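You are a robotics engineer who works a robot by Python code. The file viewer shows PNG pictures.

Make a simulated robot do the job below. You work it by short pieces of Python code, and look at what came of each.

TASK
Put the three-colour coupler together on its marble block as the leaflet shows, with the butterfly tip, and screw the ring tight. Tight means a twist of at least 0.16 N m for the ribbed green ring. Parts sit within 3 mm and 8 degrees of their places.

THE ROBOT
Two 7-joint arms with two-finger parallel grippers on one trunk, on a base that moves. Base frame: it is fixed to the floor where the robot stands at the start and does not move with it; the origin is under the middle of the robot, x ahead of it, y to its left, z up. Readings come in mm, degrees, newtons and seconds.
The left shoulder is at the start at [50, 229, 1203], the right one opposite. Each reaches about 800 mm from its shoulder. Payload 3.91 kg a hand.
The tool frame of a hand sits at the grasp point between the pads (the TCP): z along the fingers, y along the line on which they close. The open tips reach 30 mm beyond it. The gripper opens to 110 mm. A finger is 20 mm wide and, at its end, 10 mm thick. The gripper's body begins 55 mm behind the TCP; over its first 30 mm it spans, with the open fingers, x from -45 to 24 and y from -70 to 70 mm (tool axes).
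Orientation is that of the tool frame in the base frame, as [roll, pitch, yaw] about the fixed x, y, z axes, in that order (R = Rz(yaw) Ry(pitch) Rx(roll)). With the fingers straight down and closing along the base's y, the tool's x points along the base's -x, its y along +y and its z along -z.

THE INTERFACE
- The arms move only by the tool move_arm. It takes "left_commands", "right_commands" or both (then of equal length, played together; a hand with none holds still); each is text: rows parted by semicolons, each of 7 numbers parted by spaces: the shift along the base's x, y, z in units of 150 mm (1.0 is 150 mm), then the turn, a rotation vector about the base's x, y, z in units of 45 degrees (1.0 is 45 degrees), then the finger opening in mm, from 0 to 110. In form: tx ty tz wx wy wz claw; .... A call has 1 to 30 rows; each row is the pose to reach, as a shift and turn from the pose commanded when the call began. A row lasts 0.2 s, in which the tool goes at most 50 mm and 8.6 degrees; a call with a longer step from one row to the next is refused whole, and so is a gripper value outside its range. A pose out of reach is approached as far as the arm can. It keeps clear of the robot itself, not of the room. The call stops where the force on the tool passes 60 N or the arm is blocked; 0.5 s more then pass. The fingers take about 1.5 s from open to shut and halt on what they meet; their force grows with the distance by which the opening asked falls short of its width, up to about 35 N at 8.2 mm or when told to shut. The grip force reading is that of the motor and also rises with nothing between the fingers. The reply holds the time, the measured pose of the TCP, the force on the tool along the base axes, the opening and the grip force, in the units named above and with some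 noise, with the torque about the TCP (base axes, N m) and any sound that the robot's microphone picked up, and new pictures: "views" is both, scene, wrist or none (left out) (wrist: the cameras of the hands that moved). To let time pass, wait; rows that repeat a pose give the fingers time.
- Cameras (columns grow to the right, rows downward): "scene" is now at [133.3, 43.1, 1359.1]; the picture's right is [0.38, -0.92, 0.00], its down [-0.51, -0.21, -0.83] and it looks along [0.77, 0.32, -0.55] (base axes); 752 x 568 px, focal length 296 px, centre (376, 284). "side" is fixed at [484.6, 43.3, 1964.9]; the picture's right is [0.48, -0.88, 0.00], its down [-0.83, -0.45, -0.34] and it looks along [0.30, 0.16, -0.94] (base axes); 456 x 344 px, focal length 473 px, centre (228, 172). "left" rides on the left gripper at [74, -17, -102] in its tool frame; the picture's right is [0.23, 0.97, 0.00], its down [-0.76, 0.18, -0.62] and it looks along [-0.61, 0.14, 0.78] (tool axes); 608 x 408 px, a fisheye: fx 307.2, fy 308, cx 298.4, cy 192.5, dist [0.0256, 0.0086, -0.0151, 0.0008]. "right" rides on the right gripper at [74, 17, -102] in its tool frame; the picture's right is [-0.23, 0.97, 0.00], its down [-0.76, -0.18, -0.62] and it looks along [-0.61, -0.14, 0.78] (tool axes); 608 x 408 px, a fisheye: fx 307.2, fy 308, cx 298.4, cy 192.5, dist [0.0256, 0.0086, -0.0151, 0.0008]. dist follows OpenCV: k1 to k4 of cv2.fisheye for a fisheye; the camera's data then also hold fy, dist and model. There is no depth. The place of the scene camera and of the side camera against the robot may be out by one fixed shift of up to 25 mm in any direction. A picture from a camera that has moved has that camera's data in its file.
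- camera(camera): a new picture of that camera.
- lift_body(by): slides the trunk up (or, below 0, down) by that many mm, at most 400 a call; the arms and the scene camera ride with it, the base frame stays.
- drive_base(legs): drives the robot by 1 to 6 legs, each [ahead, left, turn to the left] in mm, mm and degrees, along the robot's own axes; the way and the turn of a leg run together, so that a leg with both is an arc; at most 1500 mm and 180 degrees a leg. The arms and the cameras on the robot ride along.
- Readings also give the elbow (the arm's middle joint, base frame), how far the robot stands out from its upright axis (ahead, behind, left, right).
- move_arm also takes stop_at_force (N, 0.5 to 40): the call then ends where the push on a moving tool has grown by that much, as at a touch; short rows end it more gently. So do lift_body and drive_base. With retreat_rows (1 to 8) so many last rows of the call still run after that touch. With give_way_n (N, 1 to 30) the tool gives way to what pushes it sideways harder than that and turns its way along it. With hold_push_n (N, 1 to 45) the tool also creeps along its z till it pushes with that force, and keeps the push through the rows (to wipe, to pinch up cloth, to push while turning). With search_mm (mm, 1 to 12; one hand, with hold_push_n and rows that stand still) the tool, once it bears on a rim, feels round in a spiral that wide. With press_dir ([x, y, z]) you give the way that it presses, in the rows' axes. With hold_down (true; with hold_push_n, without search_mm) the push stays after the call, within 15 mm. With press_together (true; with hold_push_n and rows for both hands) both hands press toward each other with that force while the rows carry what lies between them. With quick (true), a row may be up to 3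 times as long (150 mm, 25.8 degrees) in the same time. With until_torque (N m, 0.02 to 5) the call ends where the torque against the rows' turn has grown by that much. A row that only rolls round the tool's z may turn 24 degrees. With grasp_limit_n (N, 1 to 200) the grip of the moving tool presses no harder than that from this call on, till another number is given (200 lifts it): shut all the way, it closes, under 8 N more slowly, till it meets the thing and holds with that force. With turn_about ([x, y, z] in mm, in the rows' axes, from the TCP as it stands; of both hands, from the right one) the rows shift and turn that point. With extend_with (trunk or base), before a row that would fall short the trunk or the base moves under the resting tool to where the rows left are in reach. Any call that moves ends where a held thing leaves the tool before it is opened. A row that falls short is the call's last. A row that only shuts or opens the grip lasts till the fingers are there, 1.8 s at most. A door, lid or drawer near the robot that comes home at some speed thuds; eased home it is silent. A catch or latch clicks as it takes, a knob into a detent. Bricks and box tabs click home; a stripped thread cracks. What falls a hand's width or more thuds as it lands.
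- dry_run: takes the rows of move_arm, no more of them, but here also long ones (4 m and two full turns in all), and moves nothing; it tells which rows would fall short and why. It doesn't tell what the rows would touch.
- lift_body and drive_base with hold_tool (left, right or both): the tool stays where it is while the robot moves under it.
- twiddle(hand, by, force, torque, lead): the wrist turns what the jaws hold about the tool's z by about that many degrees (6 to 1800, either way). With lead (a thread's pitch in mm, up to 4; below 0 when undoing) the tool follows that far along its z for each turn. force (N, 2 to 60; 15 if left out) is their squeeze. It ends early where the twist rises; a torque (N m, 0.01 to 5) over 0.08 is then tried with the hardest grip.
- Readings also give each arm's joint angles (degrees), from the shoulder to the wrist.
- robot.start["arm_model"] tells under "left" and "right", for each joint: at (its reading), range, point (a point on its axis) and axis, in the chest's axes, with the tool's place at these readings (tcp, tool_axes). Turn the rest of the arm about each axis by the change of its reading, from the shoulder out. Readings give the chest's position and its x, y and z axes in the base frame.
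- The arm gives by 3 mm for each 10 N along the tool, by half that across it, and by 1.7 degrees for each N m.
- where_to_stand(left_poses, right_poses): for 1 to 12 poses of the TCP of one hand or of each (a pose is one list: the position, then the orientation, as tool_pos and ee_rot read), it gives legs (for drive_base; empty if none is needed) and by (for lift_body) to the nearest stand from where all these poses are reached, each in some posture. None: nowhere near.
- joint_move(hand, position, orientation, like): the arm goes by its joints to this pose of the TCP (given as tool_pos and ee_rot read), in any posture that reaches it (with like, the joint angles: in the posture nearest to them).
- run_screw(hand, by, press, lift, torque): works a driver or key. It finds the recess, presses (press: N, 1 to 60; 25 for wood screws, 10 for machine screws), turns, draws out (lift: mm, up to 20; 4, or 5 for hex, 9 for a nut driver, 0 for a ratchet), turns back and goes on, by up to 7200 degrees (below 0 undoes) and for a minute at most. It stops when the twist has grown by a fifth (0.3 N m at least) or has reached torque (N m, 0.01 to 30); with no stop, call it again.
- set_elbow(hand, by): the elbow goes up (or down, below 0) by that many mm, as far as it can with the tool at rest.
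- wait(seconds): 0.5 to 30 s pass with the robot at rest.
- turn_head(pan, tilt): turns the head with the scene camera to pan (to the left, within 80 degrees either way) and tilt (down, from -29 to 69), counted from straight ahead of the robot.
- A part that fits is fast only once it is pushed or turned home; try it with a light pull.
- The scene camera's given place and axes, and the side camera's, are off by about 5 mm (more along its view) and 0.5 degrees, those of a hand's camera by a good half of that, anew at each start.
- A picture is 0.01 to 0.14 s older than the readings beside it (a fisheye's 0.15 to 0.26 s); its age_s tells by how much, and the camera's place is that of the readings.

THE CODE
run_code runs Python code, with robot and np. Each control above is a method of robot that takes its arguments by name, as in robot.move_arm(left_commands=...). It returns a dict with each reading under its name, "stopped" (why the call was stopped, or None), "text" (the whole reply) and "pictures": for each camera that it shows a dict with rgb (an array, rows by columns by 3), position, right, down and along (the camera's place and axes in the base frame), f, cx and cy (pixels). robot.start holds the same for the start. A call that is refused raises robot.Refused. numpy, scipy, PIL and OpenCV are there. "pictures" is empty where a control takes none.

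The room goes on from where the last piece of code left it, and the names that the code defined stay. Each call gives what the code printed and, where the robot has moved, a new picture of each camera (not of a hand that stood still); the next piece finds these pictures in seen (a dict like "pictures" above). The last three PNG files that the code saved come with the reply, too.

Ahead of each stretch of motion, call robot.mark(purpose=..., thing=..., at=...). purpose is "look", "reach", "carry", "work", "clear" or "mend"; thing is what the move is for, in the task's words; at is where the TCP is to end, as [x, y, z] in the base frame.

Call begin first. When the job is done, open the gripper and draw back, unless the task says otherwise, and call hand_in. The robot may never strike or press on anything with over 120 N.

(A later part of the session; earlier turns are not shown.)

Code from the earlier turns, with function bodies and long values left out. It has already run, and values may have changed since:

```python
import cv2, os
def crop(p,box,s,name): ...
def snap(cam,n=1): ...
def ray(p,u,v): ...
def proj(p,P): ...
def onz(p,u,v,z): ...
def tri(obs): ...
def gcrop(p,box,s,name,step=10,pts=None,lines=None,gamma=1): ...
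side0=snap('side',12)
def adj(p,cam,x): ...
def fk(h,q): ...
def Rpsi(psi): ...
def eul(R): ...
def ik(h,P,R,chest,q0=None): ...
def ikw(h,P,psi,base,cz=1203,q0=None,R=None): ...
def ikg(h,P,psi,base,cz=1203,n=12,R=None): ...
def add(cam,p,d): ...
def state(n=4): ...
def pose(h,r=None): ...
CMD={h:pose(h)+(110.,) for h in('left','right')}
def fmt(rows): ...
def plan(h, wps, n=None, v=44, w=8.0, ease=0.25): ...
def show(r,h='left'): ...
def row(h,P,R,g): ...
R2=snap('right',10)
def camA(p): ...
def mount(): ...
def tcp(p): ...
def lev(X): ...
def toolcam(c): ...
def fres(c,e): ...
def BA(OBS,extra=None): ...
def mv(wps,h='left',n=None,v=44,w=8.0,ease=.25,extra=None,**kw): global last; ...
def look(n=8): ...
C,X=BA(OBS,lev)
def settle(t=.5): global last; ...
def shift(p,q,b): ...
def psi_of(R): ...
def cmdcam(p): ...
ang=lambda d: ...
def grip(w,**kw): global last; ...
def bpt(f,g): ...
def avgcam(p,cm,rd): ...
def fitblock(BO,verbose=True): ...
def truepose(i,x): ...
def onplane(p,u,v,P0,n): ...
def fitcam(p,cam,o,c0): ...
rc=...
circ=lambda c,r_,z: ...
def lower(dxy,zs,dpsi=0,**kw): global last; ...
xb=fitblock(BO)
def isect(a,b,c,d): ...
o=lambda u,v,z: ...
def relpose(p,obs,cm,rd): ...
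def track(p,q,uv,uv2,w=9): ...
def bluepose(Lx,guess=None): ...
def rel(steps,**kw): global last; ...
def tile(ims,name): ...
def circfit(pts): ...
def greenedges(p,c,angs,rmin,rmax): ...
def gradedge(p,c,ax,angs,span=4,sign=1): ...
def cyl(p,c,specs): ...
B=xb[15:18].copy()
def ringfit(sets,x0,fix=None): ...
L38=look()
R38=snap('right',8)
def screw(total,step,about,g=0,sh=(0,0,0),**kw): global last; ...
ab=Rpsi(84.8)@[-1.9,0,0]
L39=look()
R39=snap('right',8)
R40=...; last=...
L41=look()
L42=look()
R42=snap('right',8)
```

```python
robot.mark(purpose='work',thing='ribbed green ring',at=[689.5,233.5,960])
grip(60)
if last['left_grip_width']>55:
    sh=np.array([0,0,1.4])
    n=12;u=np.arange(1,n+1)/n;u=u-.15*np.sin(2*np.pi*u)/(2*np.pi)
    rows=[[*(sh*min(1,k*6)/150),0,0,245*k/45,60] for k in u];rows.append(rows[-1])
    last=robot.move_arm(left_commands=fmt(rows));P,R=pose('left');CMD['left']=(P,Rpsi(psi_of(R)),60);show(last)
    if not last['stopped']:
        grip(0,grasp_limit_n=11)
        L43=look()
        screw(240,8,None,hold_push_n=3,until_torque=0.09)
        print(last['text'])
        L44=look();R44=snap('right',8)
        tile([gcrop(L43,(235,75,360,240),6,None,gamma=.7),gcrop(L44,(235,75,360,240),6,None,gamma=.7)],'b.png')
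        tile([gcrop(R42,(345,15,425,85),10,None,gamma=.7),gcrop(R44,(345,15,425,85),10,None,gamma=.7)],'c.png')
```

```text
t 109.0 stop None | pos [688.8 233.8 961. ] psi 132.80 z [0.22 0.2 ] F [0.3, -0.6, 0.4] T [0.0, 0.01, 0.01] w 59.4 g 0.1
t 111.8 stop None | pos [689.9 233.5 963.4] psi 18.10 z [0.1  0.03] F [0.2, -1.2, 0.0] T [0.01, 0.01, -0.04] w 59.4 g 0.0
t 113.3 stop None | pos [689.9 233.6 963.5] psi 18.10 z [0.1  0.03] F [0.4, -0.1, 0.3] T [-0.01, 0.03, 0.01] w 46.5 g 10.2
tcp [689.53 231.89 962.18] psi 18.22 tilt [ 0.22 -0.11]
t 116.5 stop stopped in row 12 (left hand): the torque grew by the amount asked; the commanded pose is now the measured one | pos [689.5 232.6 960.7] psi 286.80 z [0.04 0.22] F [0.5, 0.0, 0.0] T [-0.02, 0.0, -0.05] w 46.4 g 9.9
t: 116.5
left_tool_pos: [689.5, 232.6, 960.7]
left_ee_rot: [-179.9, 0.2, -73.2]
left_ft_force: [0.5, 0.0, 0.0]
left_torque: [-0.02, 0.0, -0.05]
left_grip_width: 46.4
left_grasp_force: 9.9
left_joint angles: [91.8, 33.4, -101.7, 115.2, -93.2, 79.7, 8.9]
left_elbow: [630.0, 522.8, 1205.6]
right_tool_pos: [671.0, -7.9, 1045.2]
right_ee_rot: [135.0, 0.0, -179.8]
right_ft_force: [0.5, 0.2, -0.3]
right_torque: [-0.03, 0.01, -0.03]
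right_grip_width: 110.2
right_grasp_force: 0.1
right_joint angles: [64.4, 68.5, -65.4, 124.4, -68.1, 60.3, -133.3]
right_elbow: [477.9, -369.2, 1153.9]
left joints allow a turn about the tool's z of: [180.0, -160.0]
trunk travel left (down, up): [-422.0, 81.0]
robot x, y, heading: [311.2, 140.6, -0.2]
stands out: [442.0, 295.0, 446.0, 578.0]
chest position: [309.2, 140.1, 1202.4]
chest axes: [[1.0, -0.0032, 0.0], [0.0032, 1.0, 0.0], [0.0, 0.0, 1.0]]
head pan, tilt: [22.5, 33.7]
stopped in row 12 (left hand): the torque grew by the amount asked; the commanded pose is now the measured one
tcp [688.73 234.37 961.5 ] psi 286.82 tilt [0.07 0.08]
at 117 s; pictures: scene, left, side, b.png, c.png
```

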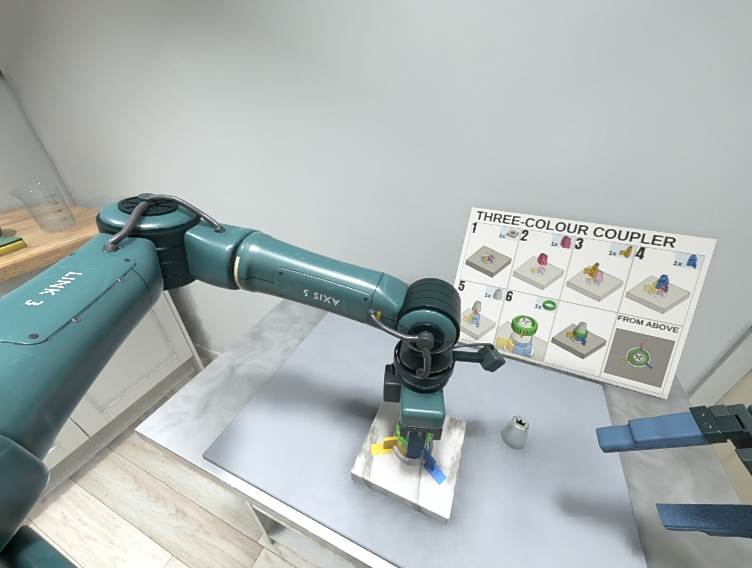

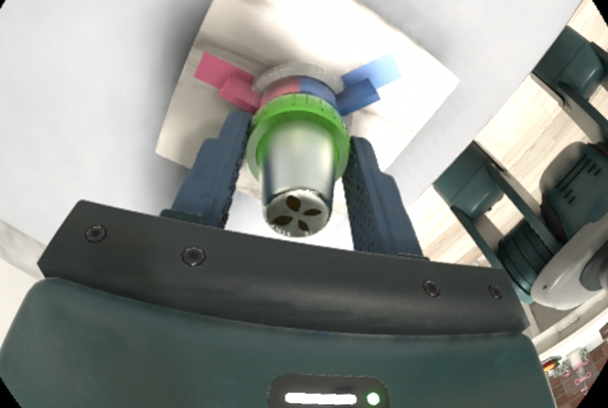

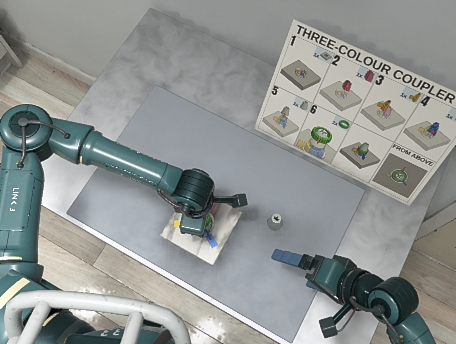

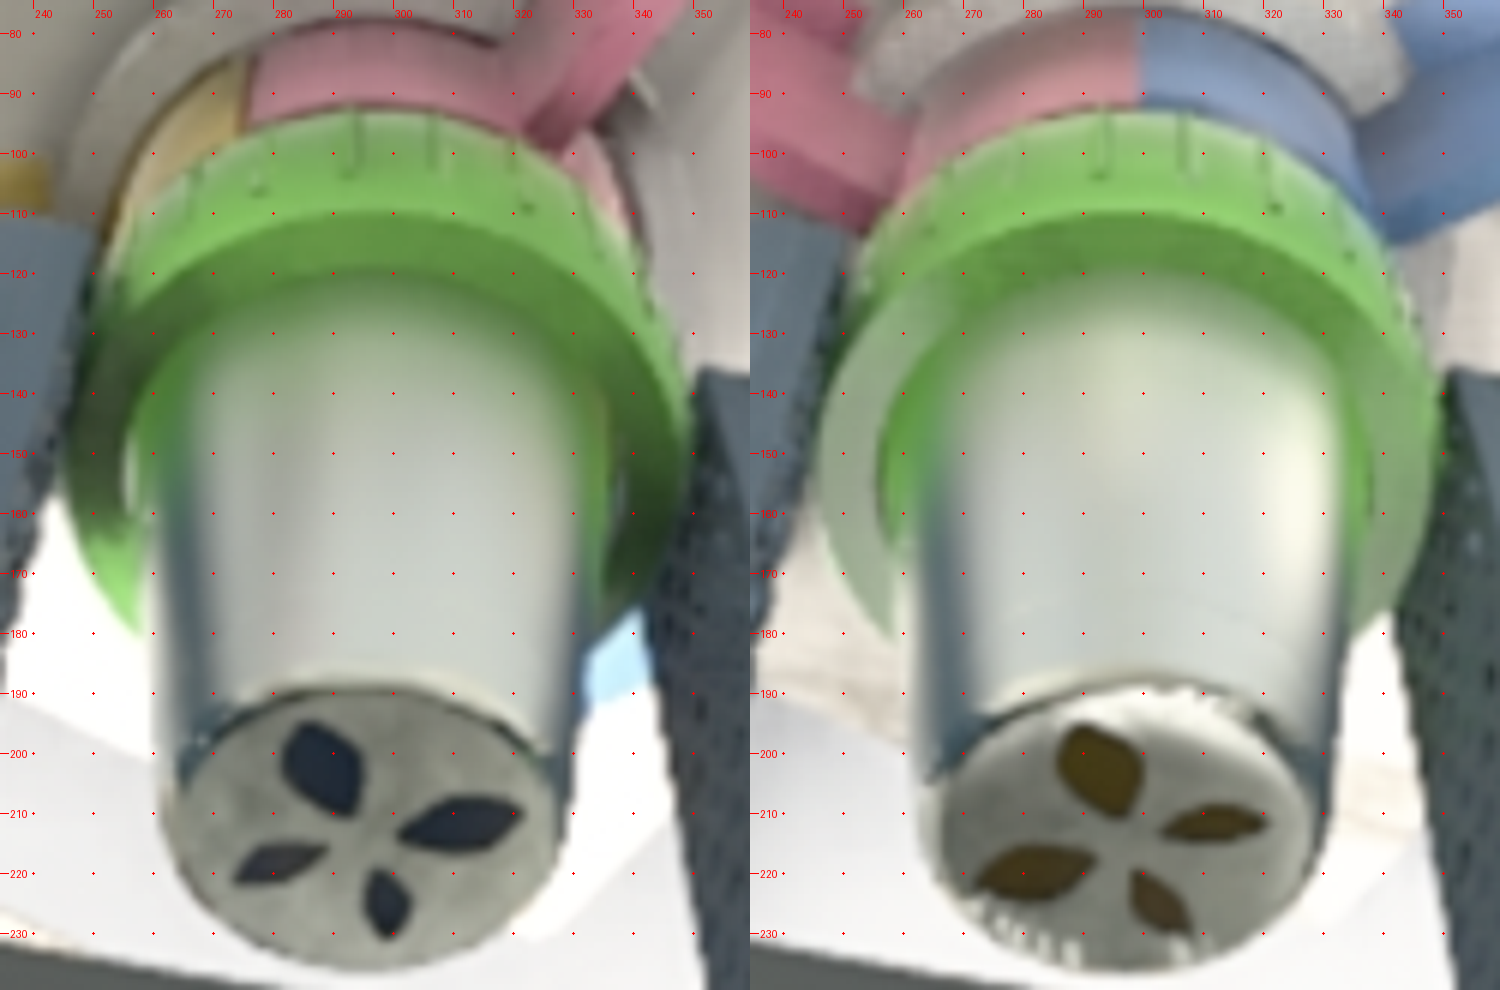

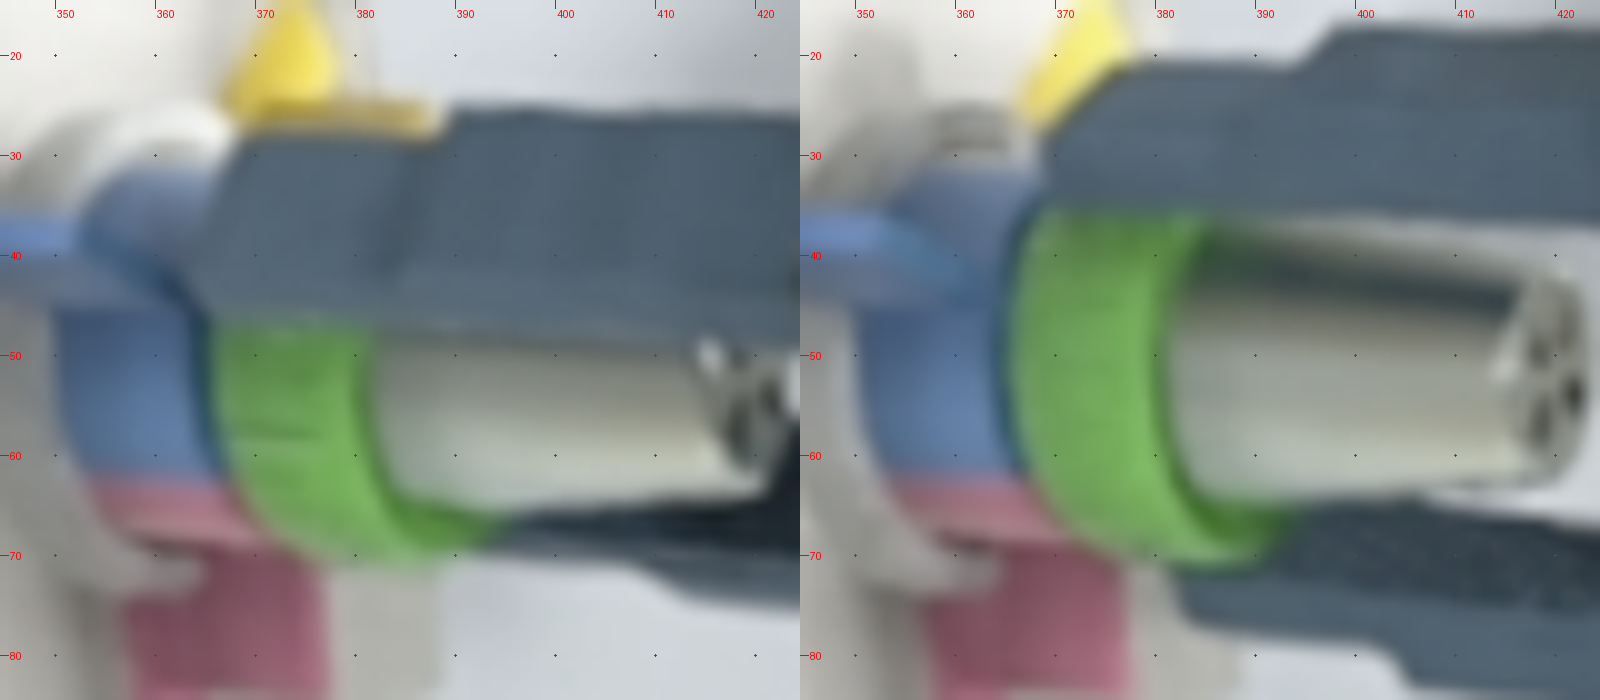

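```python
def tighten(deg,step,lim,**kw):
    global last
    n=int(round(deg/step));rows=[[0,0,0,0,0,0,0]]*(1 if kw else 0)+[[0,0,-(i+1)*step/120/150,0,0,-step*(i+1)/45,0] for i in range(n)];rows+=[rows[-1]]*2
    last=robot.move_arm(left_commands=fmt(rows),until_torque=lim,**kw)
    P,R=pose('left');CMD['left']=(P,Rpsi(psi_of(R)),0);show(last)
tighten(7.5,1.5,0.27,grasp_limit_n=20)
print(last['text'])
L45=look()
tile([gcrop(L44,(185,40,410,240),3.5,None,gamma=.7),gcrop(L45,(185,40,410,240),3.5,None,gamma=.7)],'b.png')
print('ring in pads',shift(L44,L45,(272,96,325,114)))
```

```text
t 119.0 stop None | pos [689.6 232.9 960.7] psi 279.90 z [-0.23  0.16] F [0.4, -0.6, 0.9] T [0.01, 0.0, 0.2] w 46.3 g 19.9
t: 119.0
left_tool_pos: [689.6, 232.9, 960.7]
left_ee_rot: [179.8, 0.2, -80.1]
left_ft_force: [0.4, -0.6, 0.9]
left_mean force: [-0.22, -0.2, 0.11]
left_torque: [0.01, 0.0, 0.2]
left_grip_width: 46.3
left_grasp_force: 19.9
left_joint angles: [91.8, 33.4, -101.7, 115.0, -93.1, 79.9, 1.9]
left_elbow: [630.0, 522.8, 1205.6]
right_tool_pos: [671.1, -7.9, 1045.3]
right_ee_rot: [135.0, 0.1, -179.8]
right_ft_force: [0.0, -0.2, 0.4]
right_mean force: [-0.39, 0.12, 0.42]
right_torque: [-0.02, 0.01, 0.03]
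right_grip_width: 110.2
right_grasp_force: 0.1
right_joint angles: [64.4, 68.5, -65.4, 124.4, -68.2, 60.3, -133.3]
right_elbow: [477.9, -369.2, 1153.9]
left joints allow a turn about the tool's z of: [170.0, -170.0]
trunk travel left (down, up): [-422.0, 81.0]
robot x, y, heading: [311.2, 140.6, -0.2]
stands out: [441.0, 295.0, 446.0, 578.0]
chest position: [309.1, 140.2, 1202.4]
chest axes: [[1.0, -0.0031, 0.0], [0.0031, 1.0, 0.0], [0.0, 0.0, 1.0]]
head pan, tilt: [22.5, 33.7]
tcp [689.17 233.95 961.99] psi 280.11 tilt [-0.19  0.11]
Traceback (most recent call last):
  File "code70", line 11, in <module>
    print('ring in pads',shift(L44,L45,(272,96,325,114)))
                         ~~~~~^^^^^^^^^^^^^^^^^^^^^^^^^^
  File "code24", line 10, in shift
    cc,W=cv2.findTransformECC(g(p,b),g(q,b),W,cv2.MOTION_TRANSLATION,(3,200,1e-6),None,3);return W[:,2]
                              ~^^^^^
TypeError: 'int' object is not callable
at 119 s; pictures: scene, left, side, b.png
```

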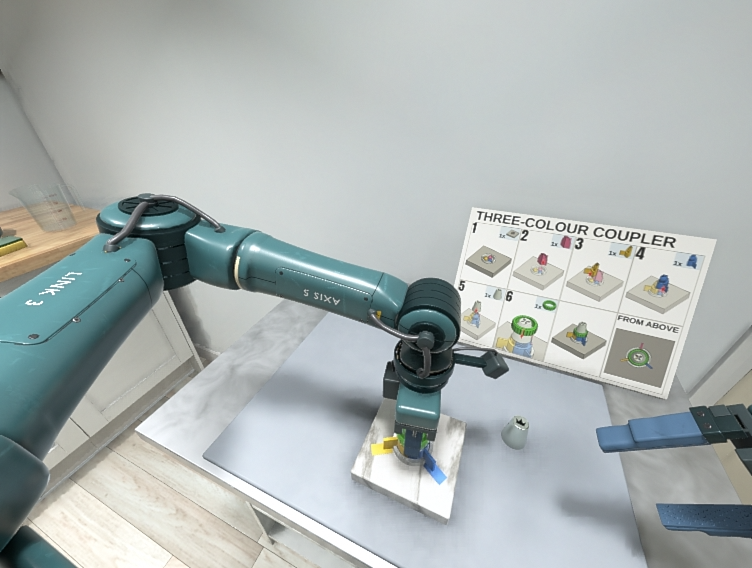

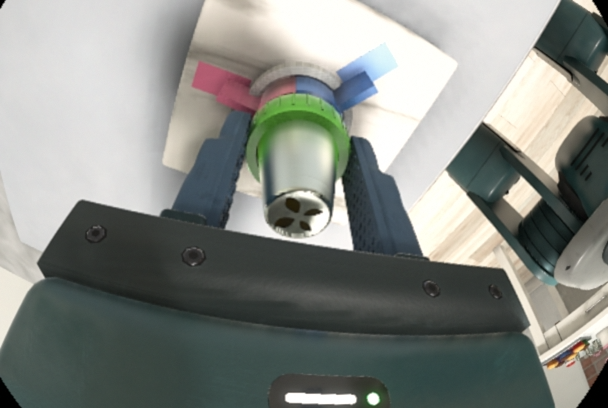

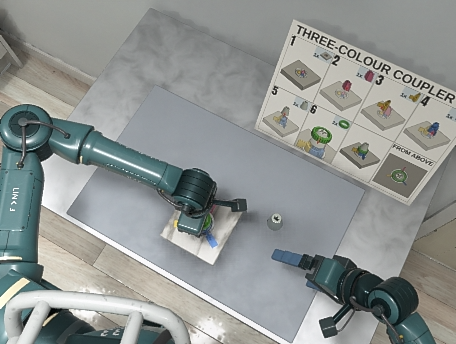

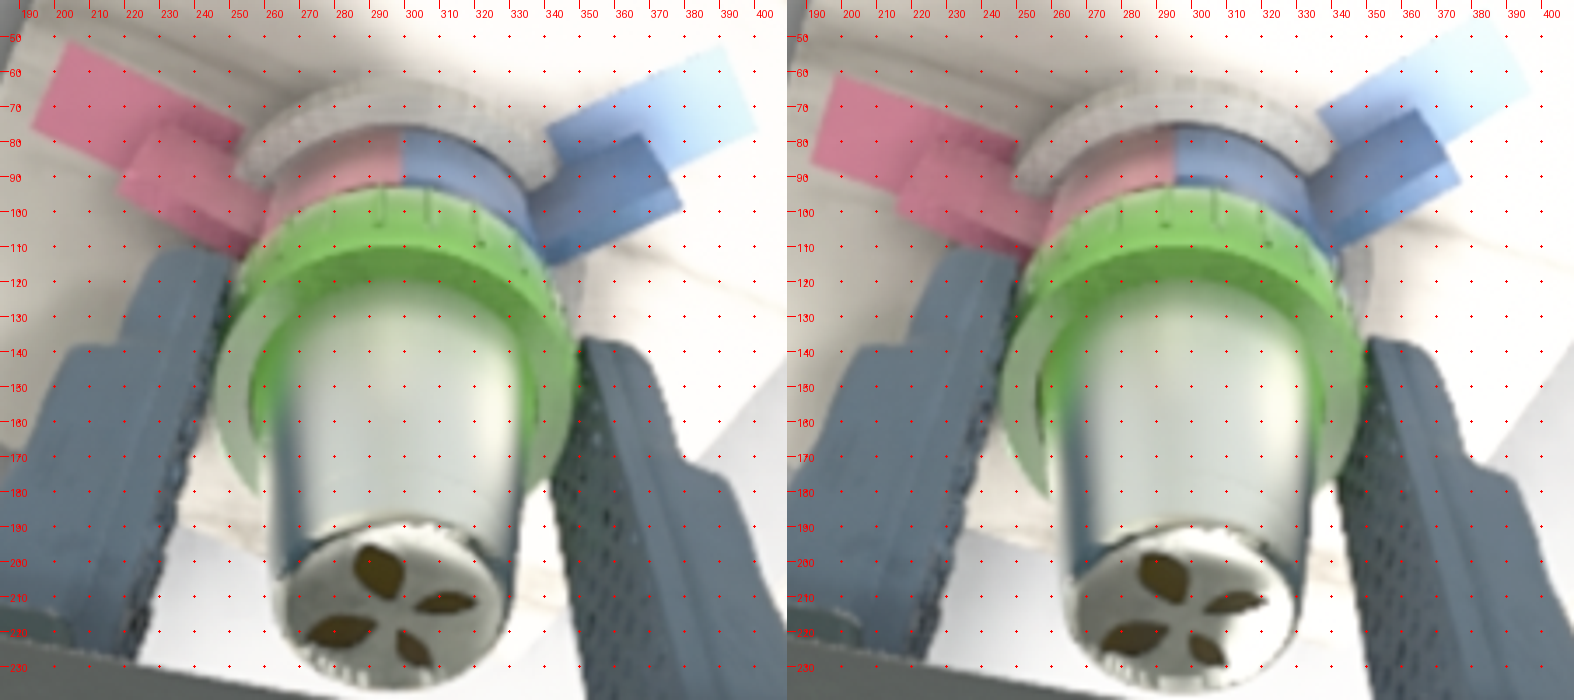

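```python
g=lambda p,b:cv2.cvtColor(p['rgb'][b[1]:b[3],b[0]:b[2]],cv2.COLOR_RGB2GRAY).astype(np.float32)
tighten(4,1,0.09)
T=[last['left_torque'][2]];txt=last['text']
for i in range(2):
    settle();T.append(last['left_torque'][2])
print(T,np.mean(T),[l for l in txt.split('\n') if 'sound' in l or 'heard' in l or 'stopped' in l])
L46=look();R46=snap('right',8)
print('ring in pads',shift(L44,L45,(272,96,325,114)),shift(L45,L46,(272,96,325,114)),'block',shift(R2,R46,(300,80,345,130)))
tile([gcrop(R44,(325,15,425,95),8,None,gamma=.7),gcrop(R46,(325,15,425,95),8,None,gamma=.7)],'c.png')
```

```text
t 120.7 stop None | pos [689.6 232.8 960.7] psi 275.70 z [-0.22  0.18] F [0.4, 0.5, 0.0] T [0.01, -0.01, 0.2] w 46.3 g 20.8
t 121.2 stop None | pos [689.6 232.8 960.7] psi 275.70 z [-0.22  0.18] F [-0.2, -0.3, -0.8] T [0.01, -0.02, 0.18] w 46.3 g 20.2
t 121.7 stop None | pos [689.6 232.8 960.7] psi 275.80 z [-0.22  0.18] F [0.2, -0.4, -0.4] T [0.02, 0.03, 0.17] w 46.3 g 20.8
[0.2, 0.18, 0.17] 0.18333333333333335 []
tcp [688.85 233.67 961.07] psi 275.78 tilt [-0.2   0.18]
ring in pads [0.09 0.09] [-0.04  0.02] block [-0.2  -0.75]
at 122 s; pictures: scene, left, side, c.png
```

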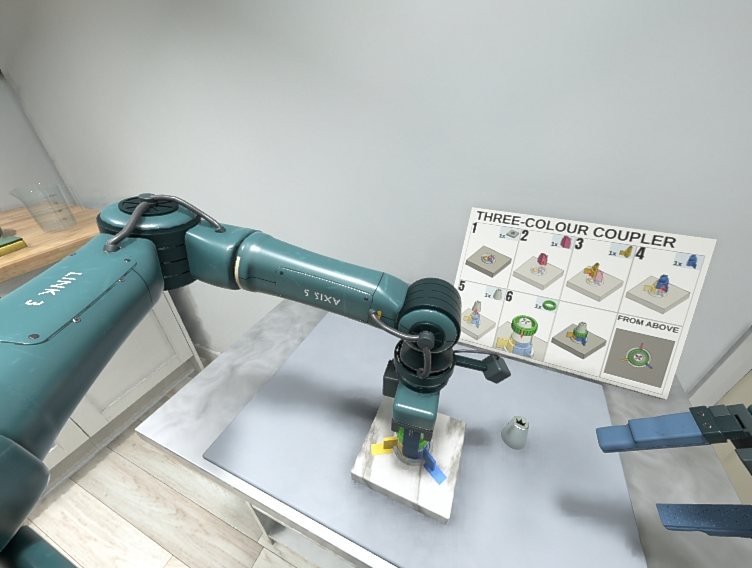

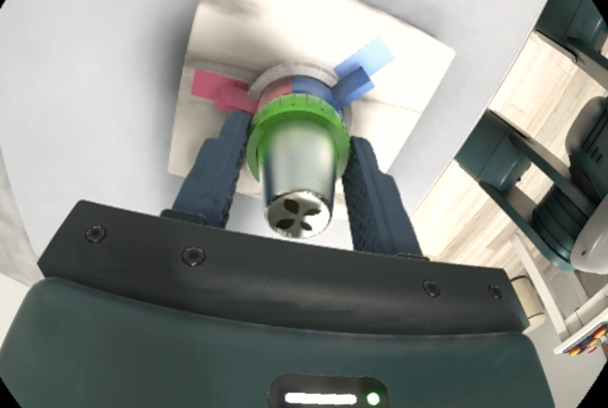

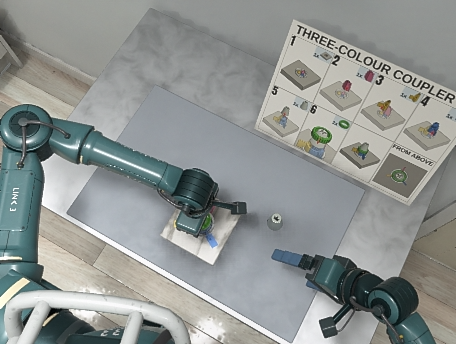

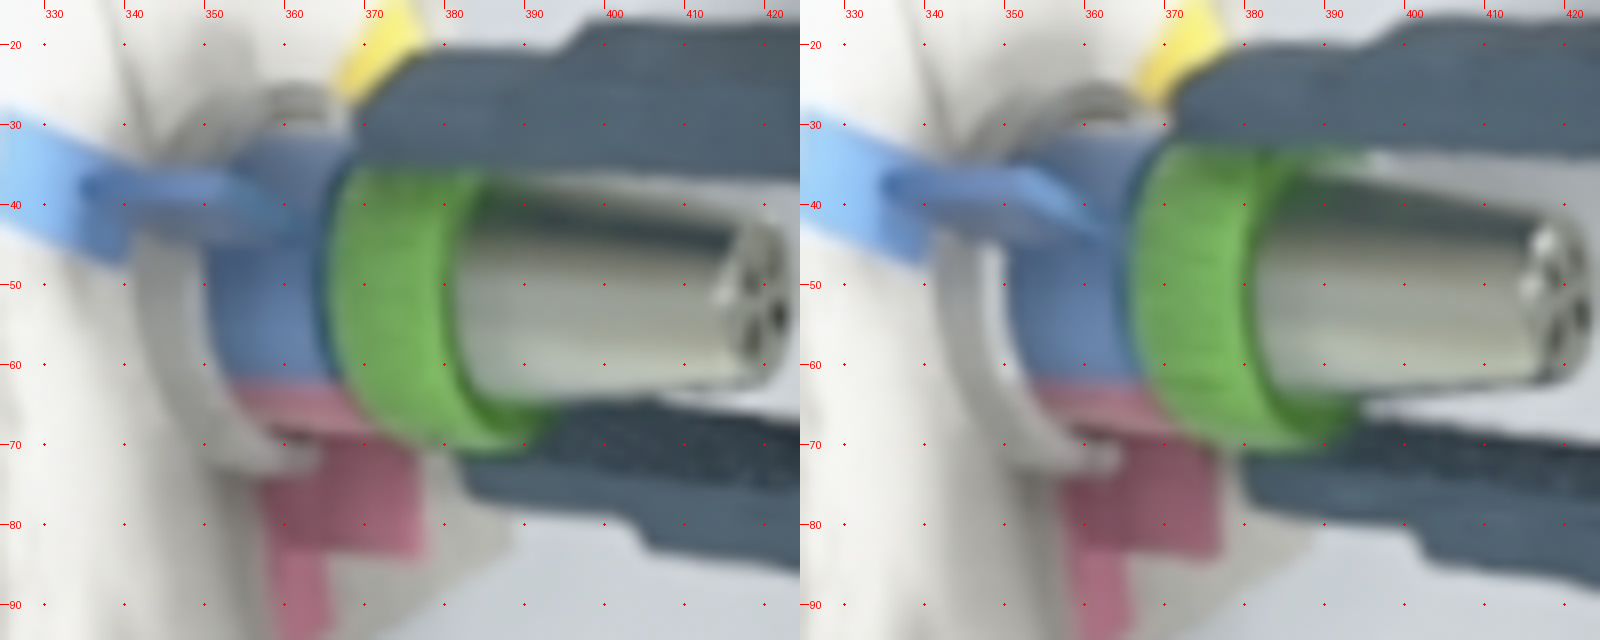

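```python
tighten(12,2,0.10)
T=[last['left_torque'][2]];print(last['text'][-300:])
settle();T.append(last['left_torque'][2]);print(T)
L47=look();R47=snap('right',8);side47=snap('side',8)
print('ring in pads',shift(L46,L47,(272,96,325,114)),'block',shift(R46,R47,(300,80,345,130)),shift(R44,R47,(300,80,345,130)))
```

```text
t 122.7 stop stopped in row 3 (left hand): the torque grew by the amount asked; the commanded pose is now the measured one | pos [689.5 232.6 960.7] psi 272.80 z [-0.21  0.29] F [0.7, -1.0, 0.7] T [-0.01, 0.02, 0.03] w 46.3 g 20.8
0.6, -0.2]
stands out: [438.0, 295.0, 445.0, 578.0]
chest position: [309.1, 140.2, 1202.4]
chest axes: [[1.0, -0.0032, 0.0], [0.0032, 1.0, 0.0], [0.0, 0.0, 1.0]]
head pan, tilt: [22.5, 33.7]
stopped in row 3 (left hand): the torque grew by the amount asked; the commanded pose is now the measured one
t 123.2 stop None | pos [689.5 232.6 960.7] psi 272.80 z [-0.21  0.19] F [-0.3, 0.0, -0.1] T [0.01, -0.01, 0.05] w 46.3 g 20.2
[0.03, 0.05]
tcp [688.15 233.82 959.95] psi 272.81 tilt [-0.09  0.21]
ring in pads [0.04 0.35] block [-0.16 -0.56] [-0.64 -2.56]
at 123 s; pictures: scene, left, side
```

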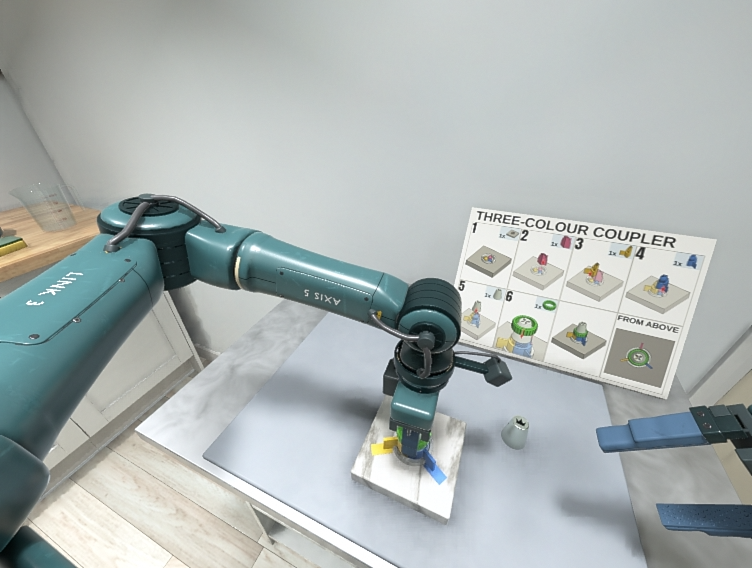

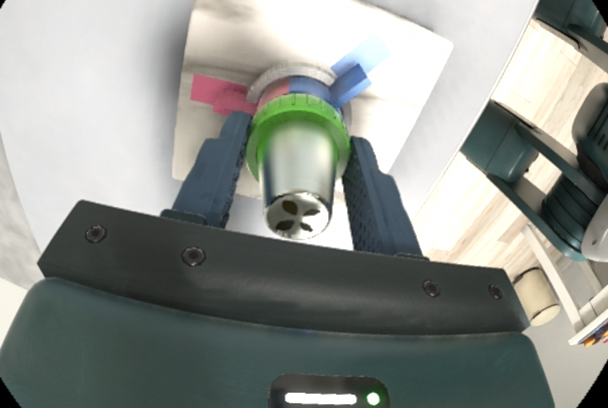

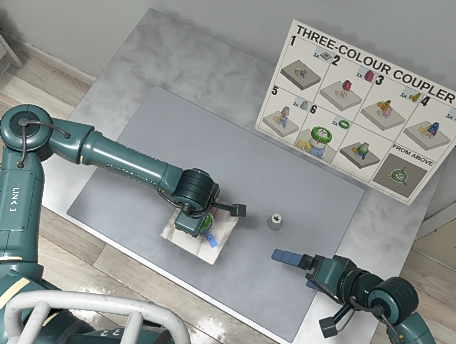

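```python
P,R,_=CMD['left'];Pe=np.array([665,350,1090.])
robot.mark(purpose='clear',thing='ribbed green ring',at=Pe.tolist())
grip(64)
if last['left_grip_width']>58:
    L48=look()
    mv([(P+[0,0,45],R,72),(P+[-4,22,92],R,80),(Pe,Rpsi(262),80)],v=32,ease=.5,extra=[80])
    Lf=look();Rf=snap('right',10);scf=snap('scene',10);sdf=snap('side',10)
    tile([gcrop(Rf,(315,0,435,130),6,None),gcrop(scf,(345,390,475,525),6,None)],'a.png')
    tile([gcrop(side0,(150,160,300,275),5,None),gcrop(sdf,(150,160,300,275),5,None)],'b.png')
    gcrop(L48,(170,20,420,250),5,'c.png')
```

```text
t 123.8 stop None | pos [689.5 232.7 960.7] psi 272.80 z [-0.21  0.19] F [-0.4, 0.1, 0.0] T [0.04, 0.02, 0.0] w 64.3 g 0.1
tcp [688.22 233.92 959.85] psi 272.82 tilt [-0.09  0.21]
t 126.0 stop None | pos [ 664.2  353.5 1089. ] psi 262.10 z [-0.18  0.13] F [0.4, -0.7, -0.4] T [0.01, 0.02, -0.02] w 80.0 g 0.0
tcp [ 663.79  353.4  1088.64] psi 262.16 tilt [-0.27  0.12]
at 126 s; pictures: scene, left, side, a.png, b.png, c.png
```

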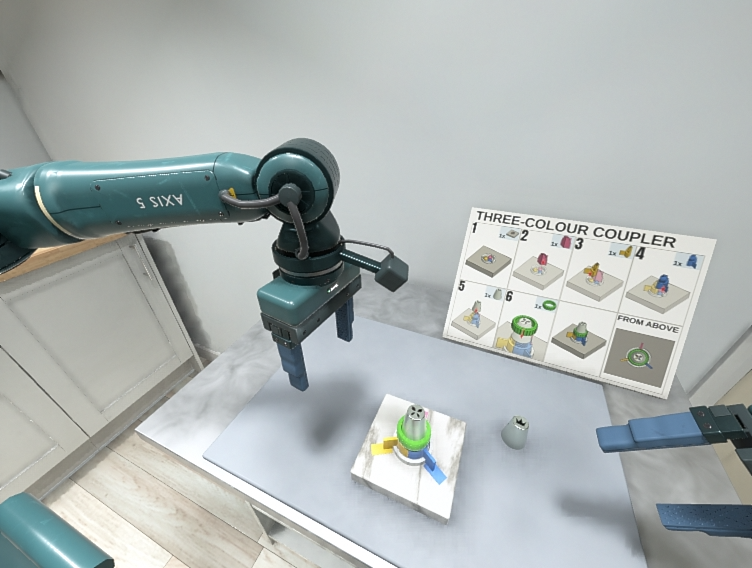

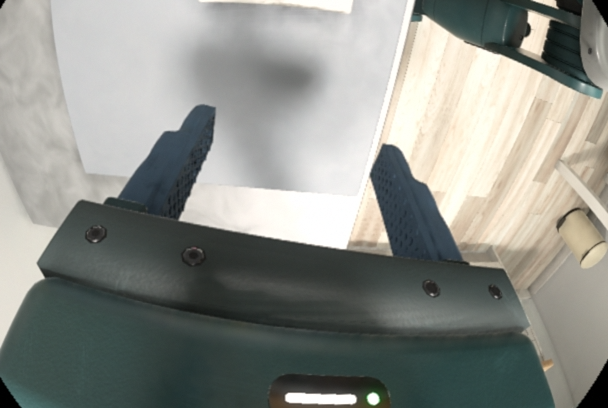

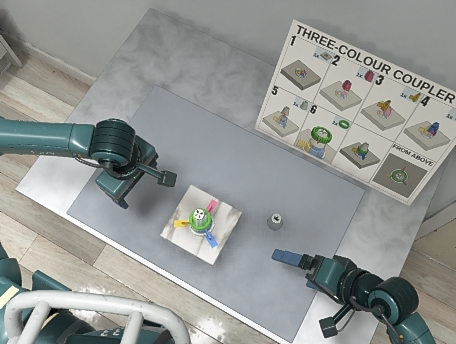

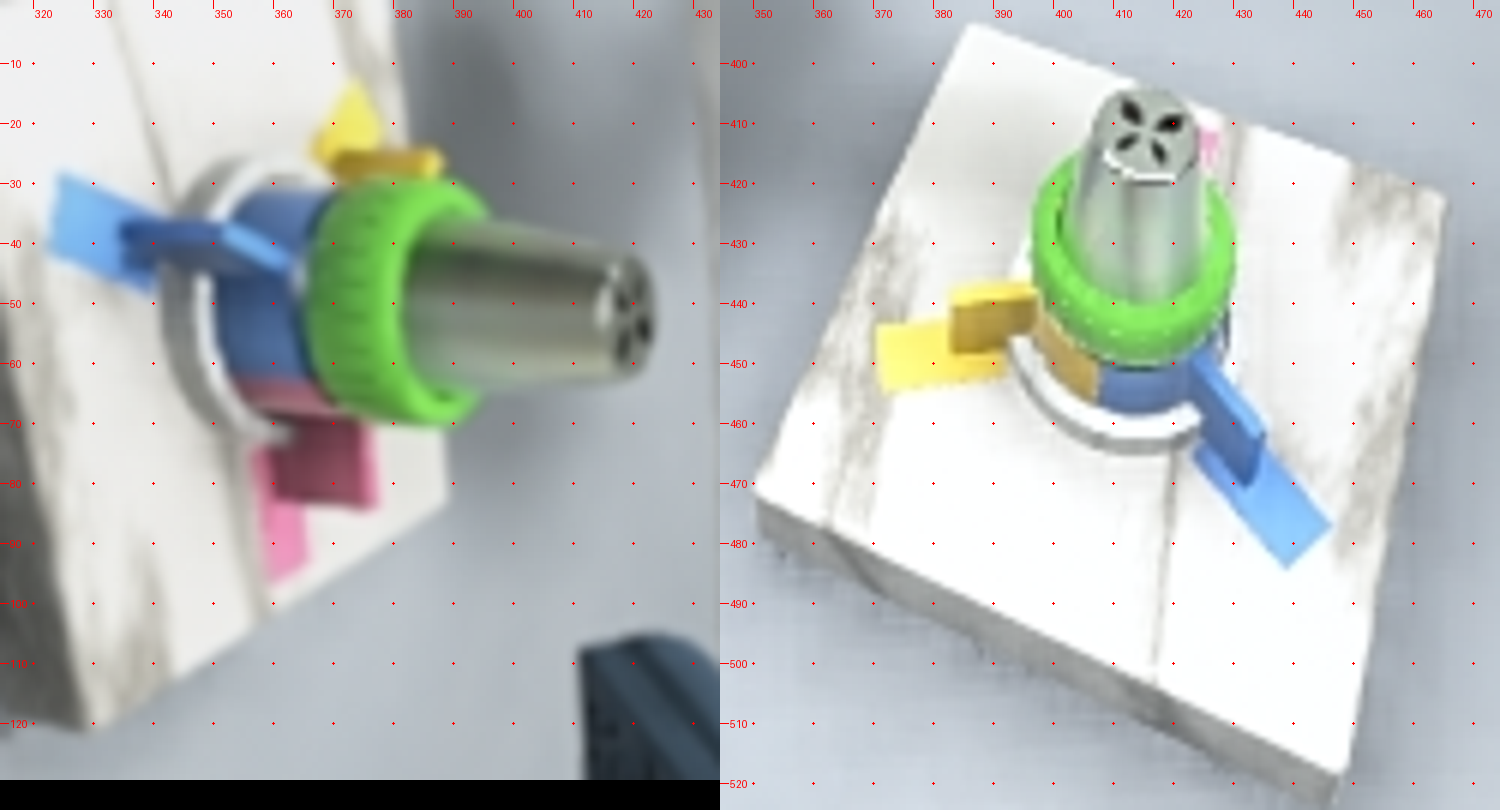

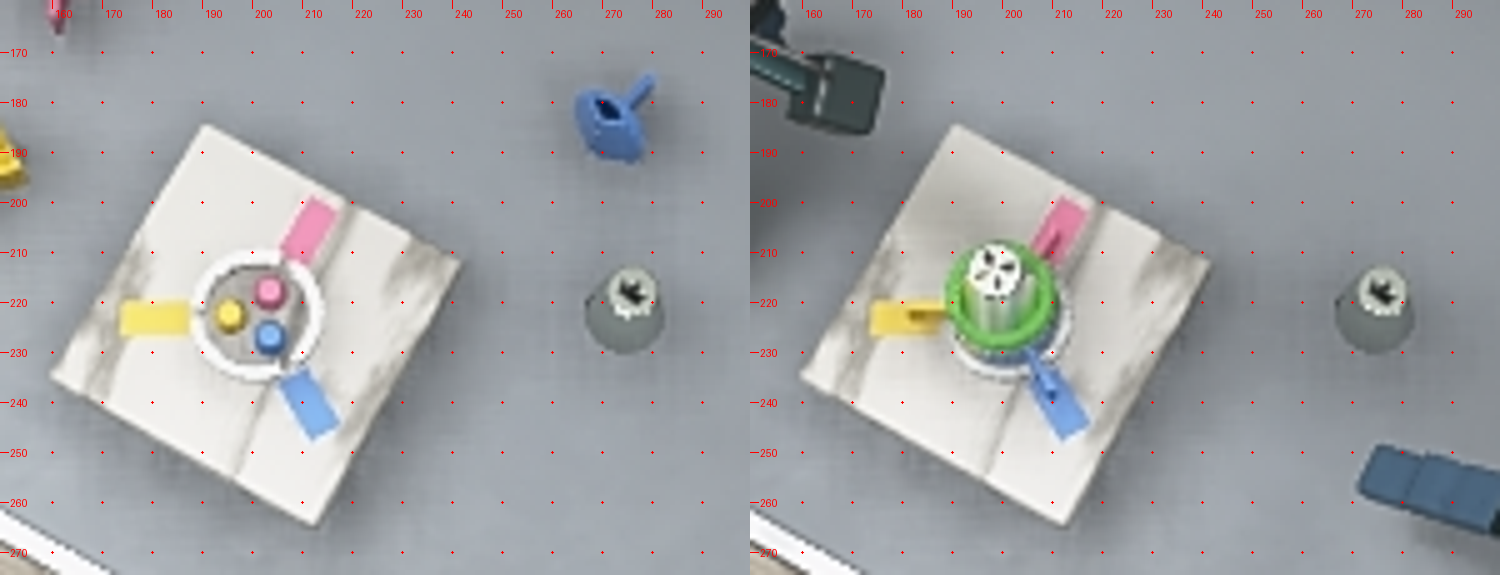

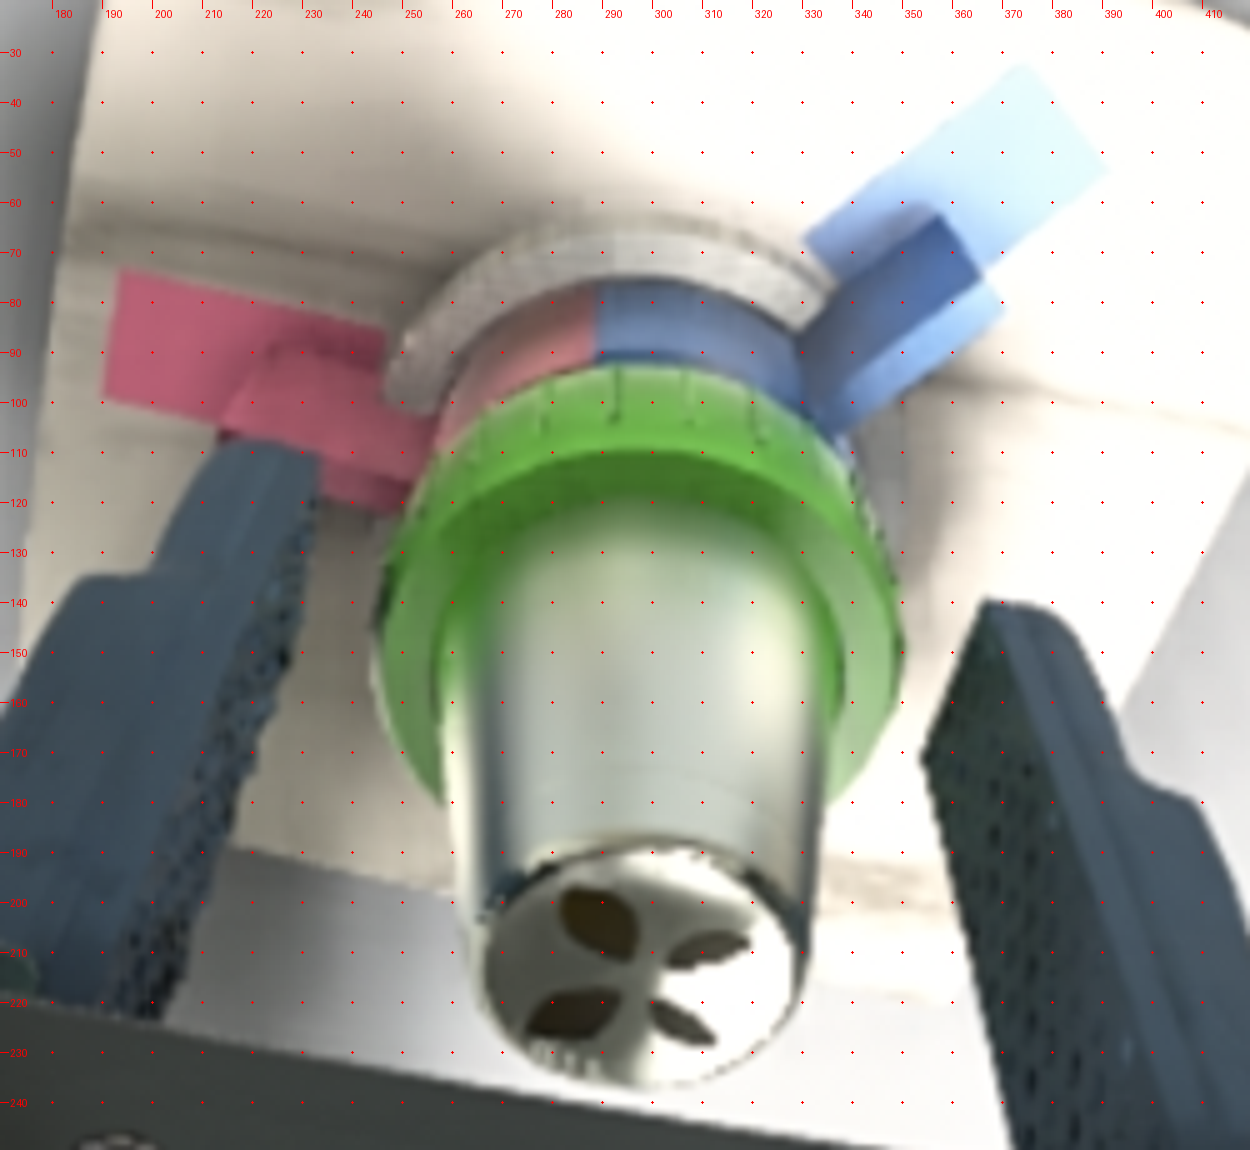

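```python
P,R,pp=relpose(L48,{('mo','p',-1):(193.3,73),('mo','p',1):(189.7,99.3),('mi','p',-1):(247.3,86),('mi','b',1):(329.5,67),('mo','b',1):(374,32),('mo','b',-1):(392,53.5)},[689.5,233,960.7],[689.5,232.7,960.7])
zt=xb[17]+83.6
w=[onz(pp,*uv,zt) for uv in[(282,197),(274,226.5),(319.8,207.5),(313,228.5)]]
print('wings',ang(w[0]+w[1]-w[2]-w[3]),'block yaw',xb[18],'tip top',circfit([onz(pp,*uv,zt)-xb[15:18] for uv in[(265,212),(270,226),(283,235),(300,237.5),(316,233),(327,224),(331,211),(322,195),(301,186),(280,190)]]))
print('blue fin',ang(onz(pp,368.3,78,xb[17]+27)-xb[15:18]))
sc=fitcam(scf,'scene',{('c',1,1):(385.7,393.2),('c',1,-1):(465.7,422.7),('c',-1,-1):(448.7,518.3),('c',-1,1):(350.2,470.8),('mo','b',1):(446.5,477),('mo','b',-1):(438.8,484.3),('mo','y',0):(371,449.4)},C['scene'])
print('yellow fin',ang(onz(sc,383,438.7,xb[17]+27)-B),'pink fin',ang(onplane(rc,377,84,B+[0,-1,0],[0,1,0])-B),onplane(rc,377,84,B+[0,-1,0],[0,1,0])-B)
```

```text
fit [-0.02  1.01 -0.86 -0.01  0.02 -0.  ] 2.3820694472775017
wings 4.477736009933349 block yaw -0.7590475325616448 tip top (array([-0.85, -0.01]), 11.84, 0.26)
blue fin 239.018717860408
[  7.92  10.81 -12.05   0.06   0.08  -0.01] [ 0.26 -0.22  0.26 -0.74 -0.33 -0.64 -0.32  0.11  0.29  0.27 -0.08  0.8  -0.04  0.34]
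yellow fin 119.47791515531149 pink fin 358.6991578921617 [44.04 -1.   24.41]
at 126 s; pictures: none, as the robot has not moved
```

Request:
hand_in()

```text
Handed in.
```

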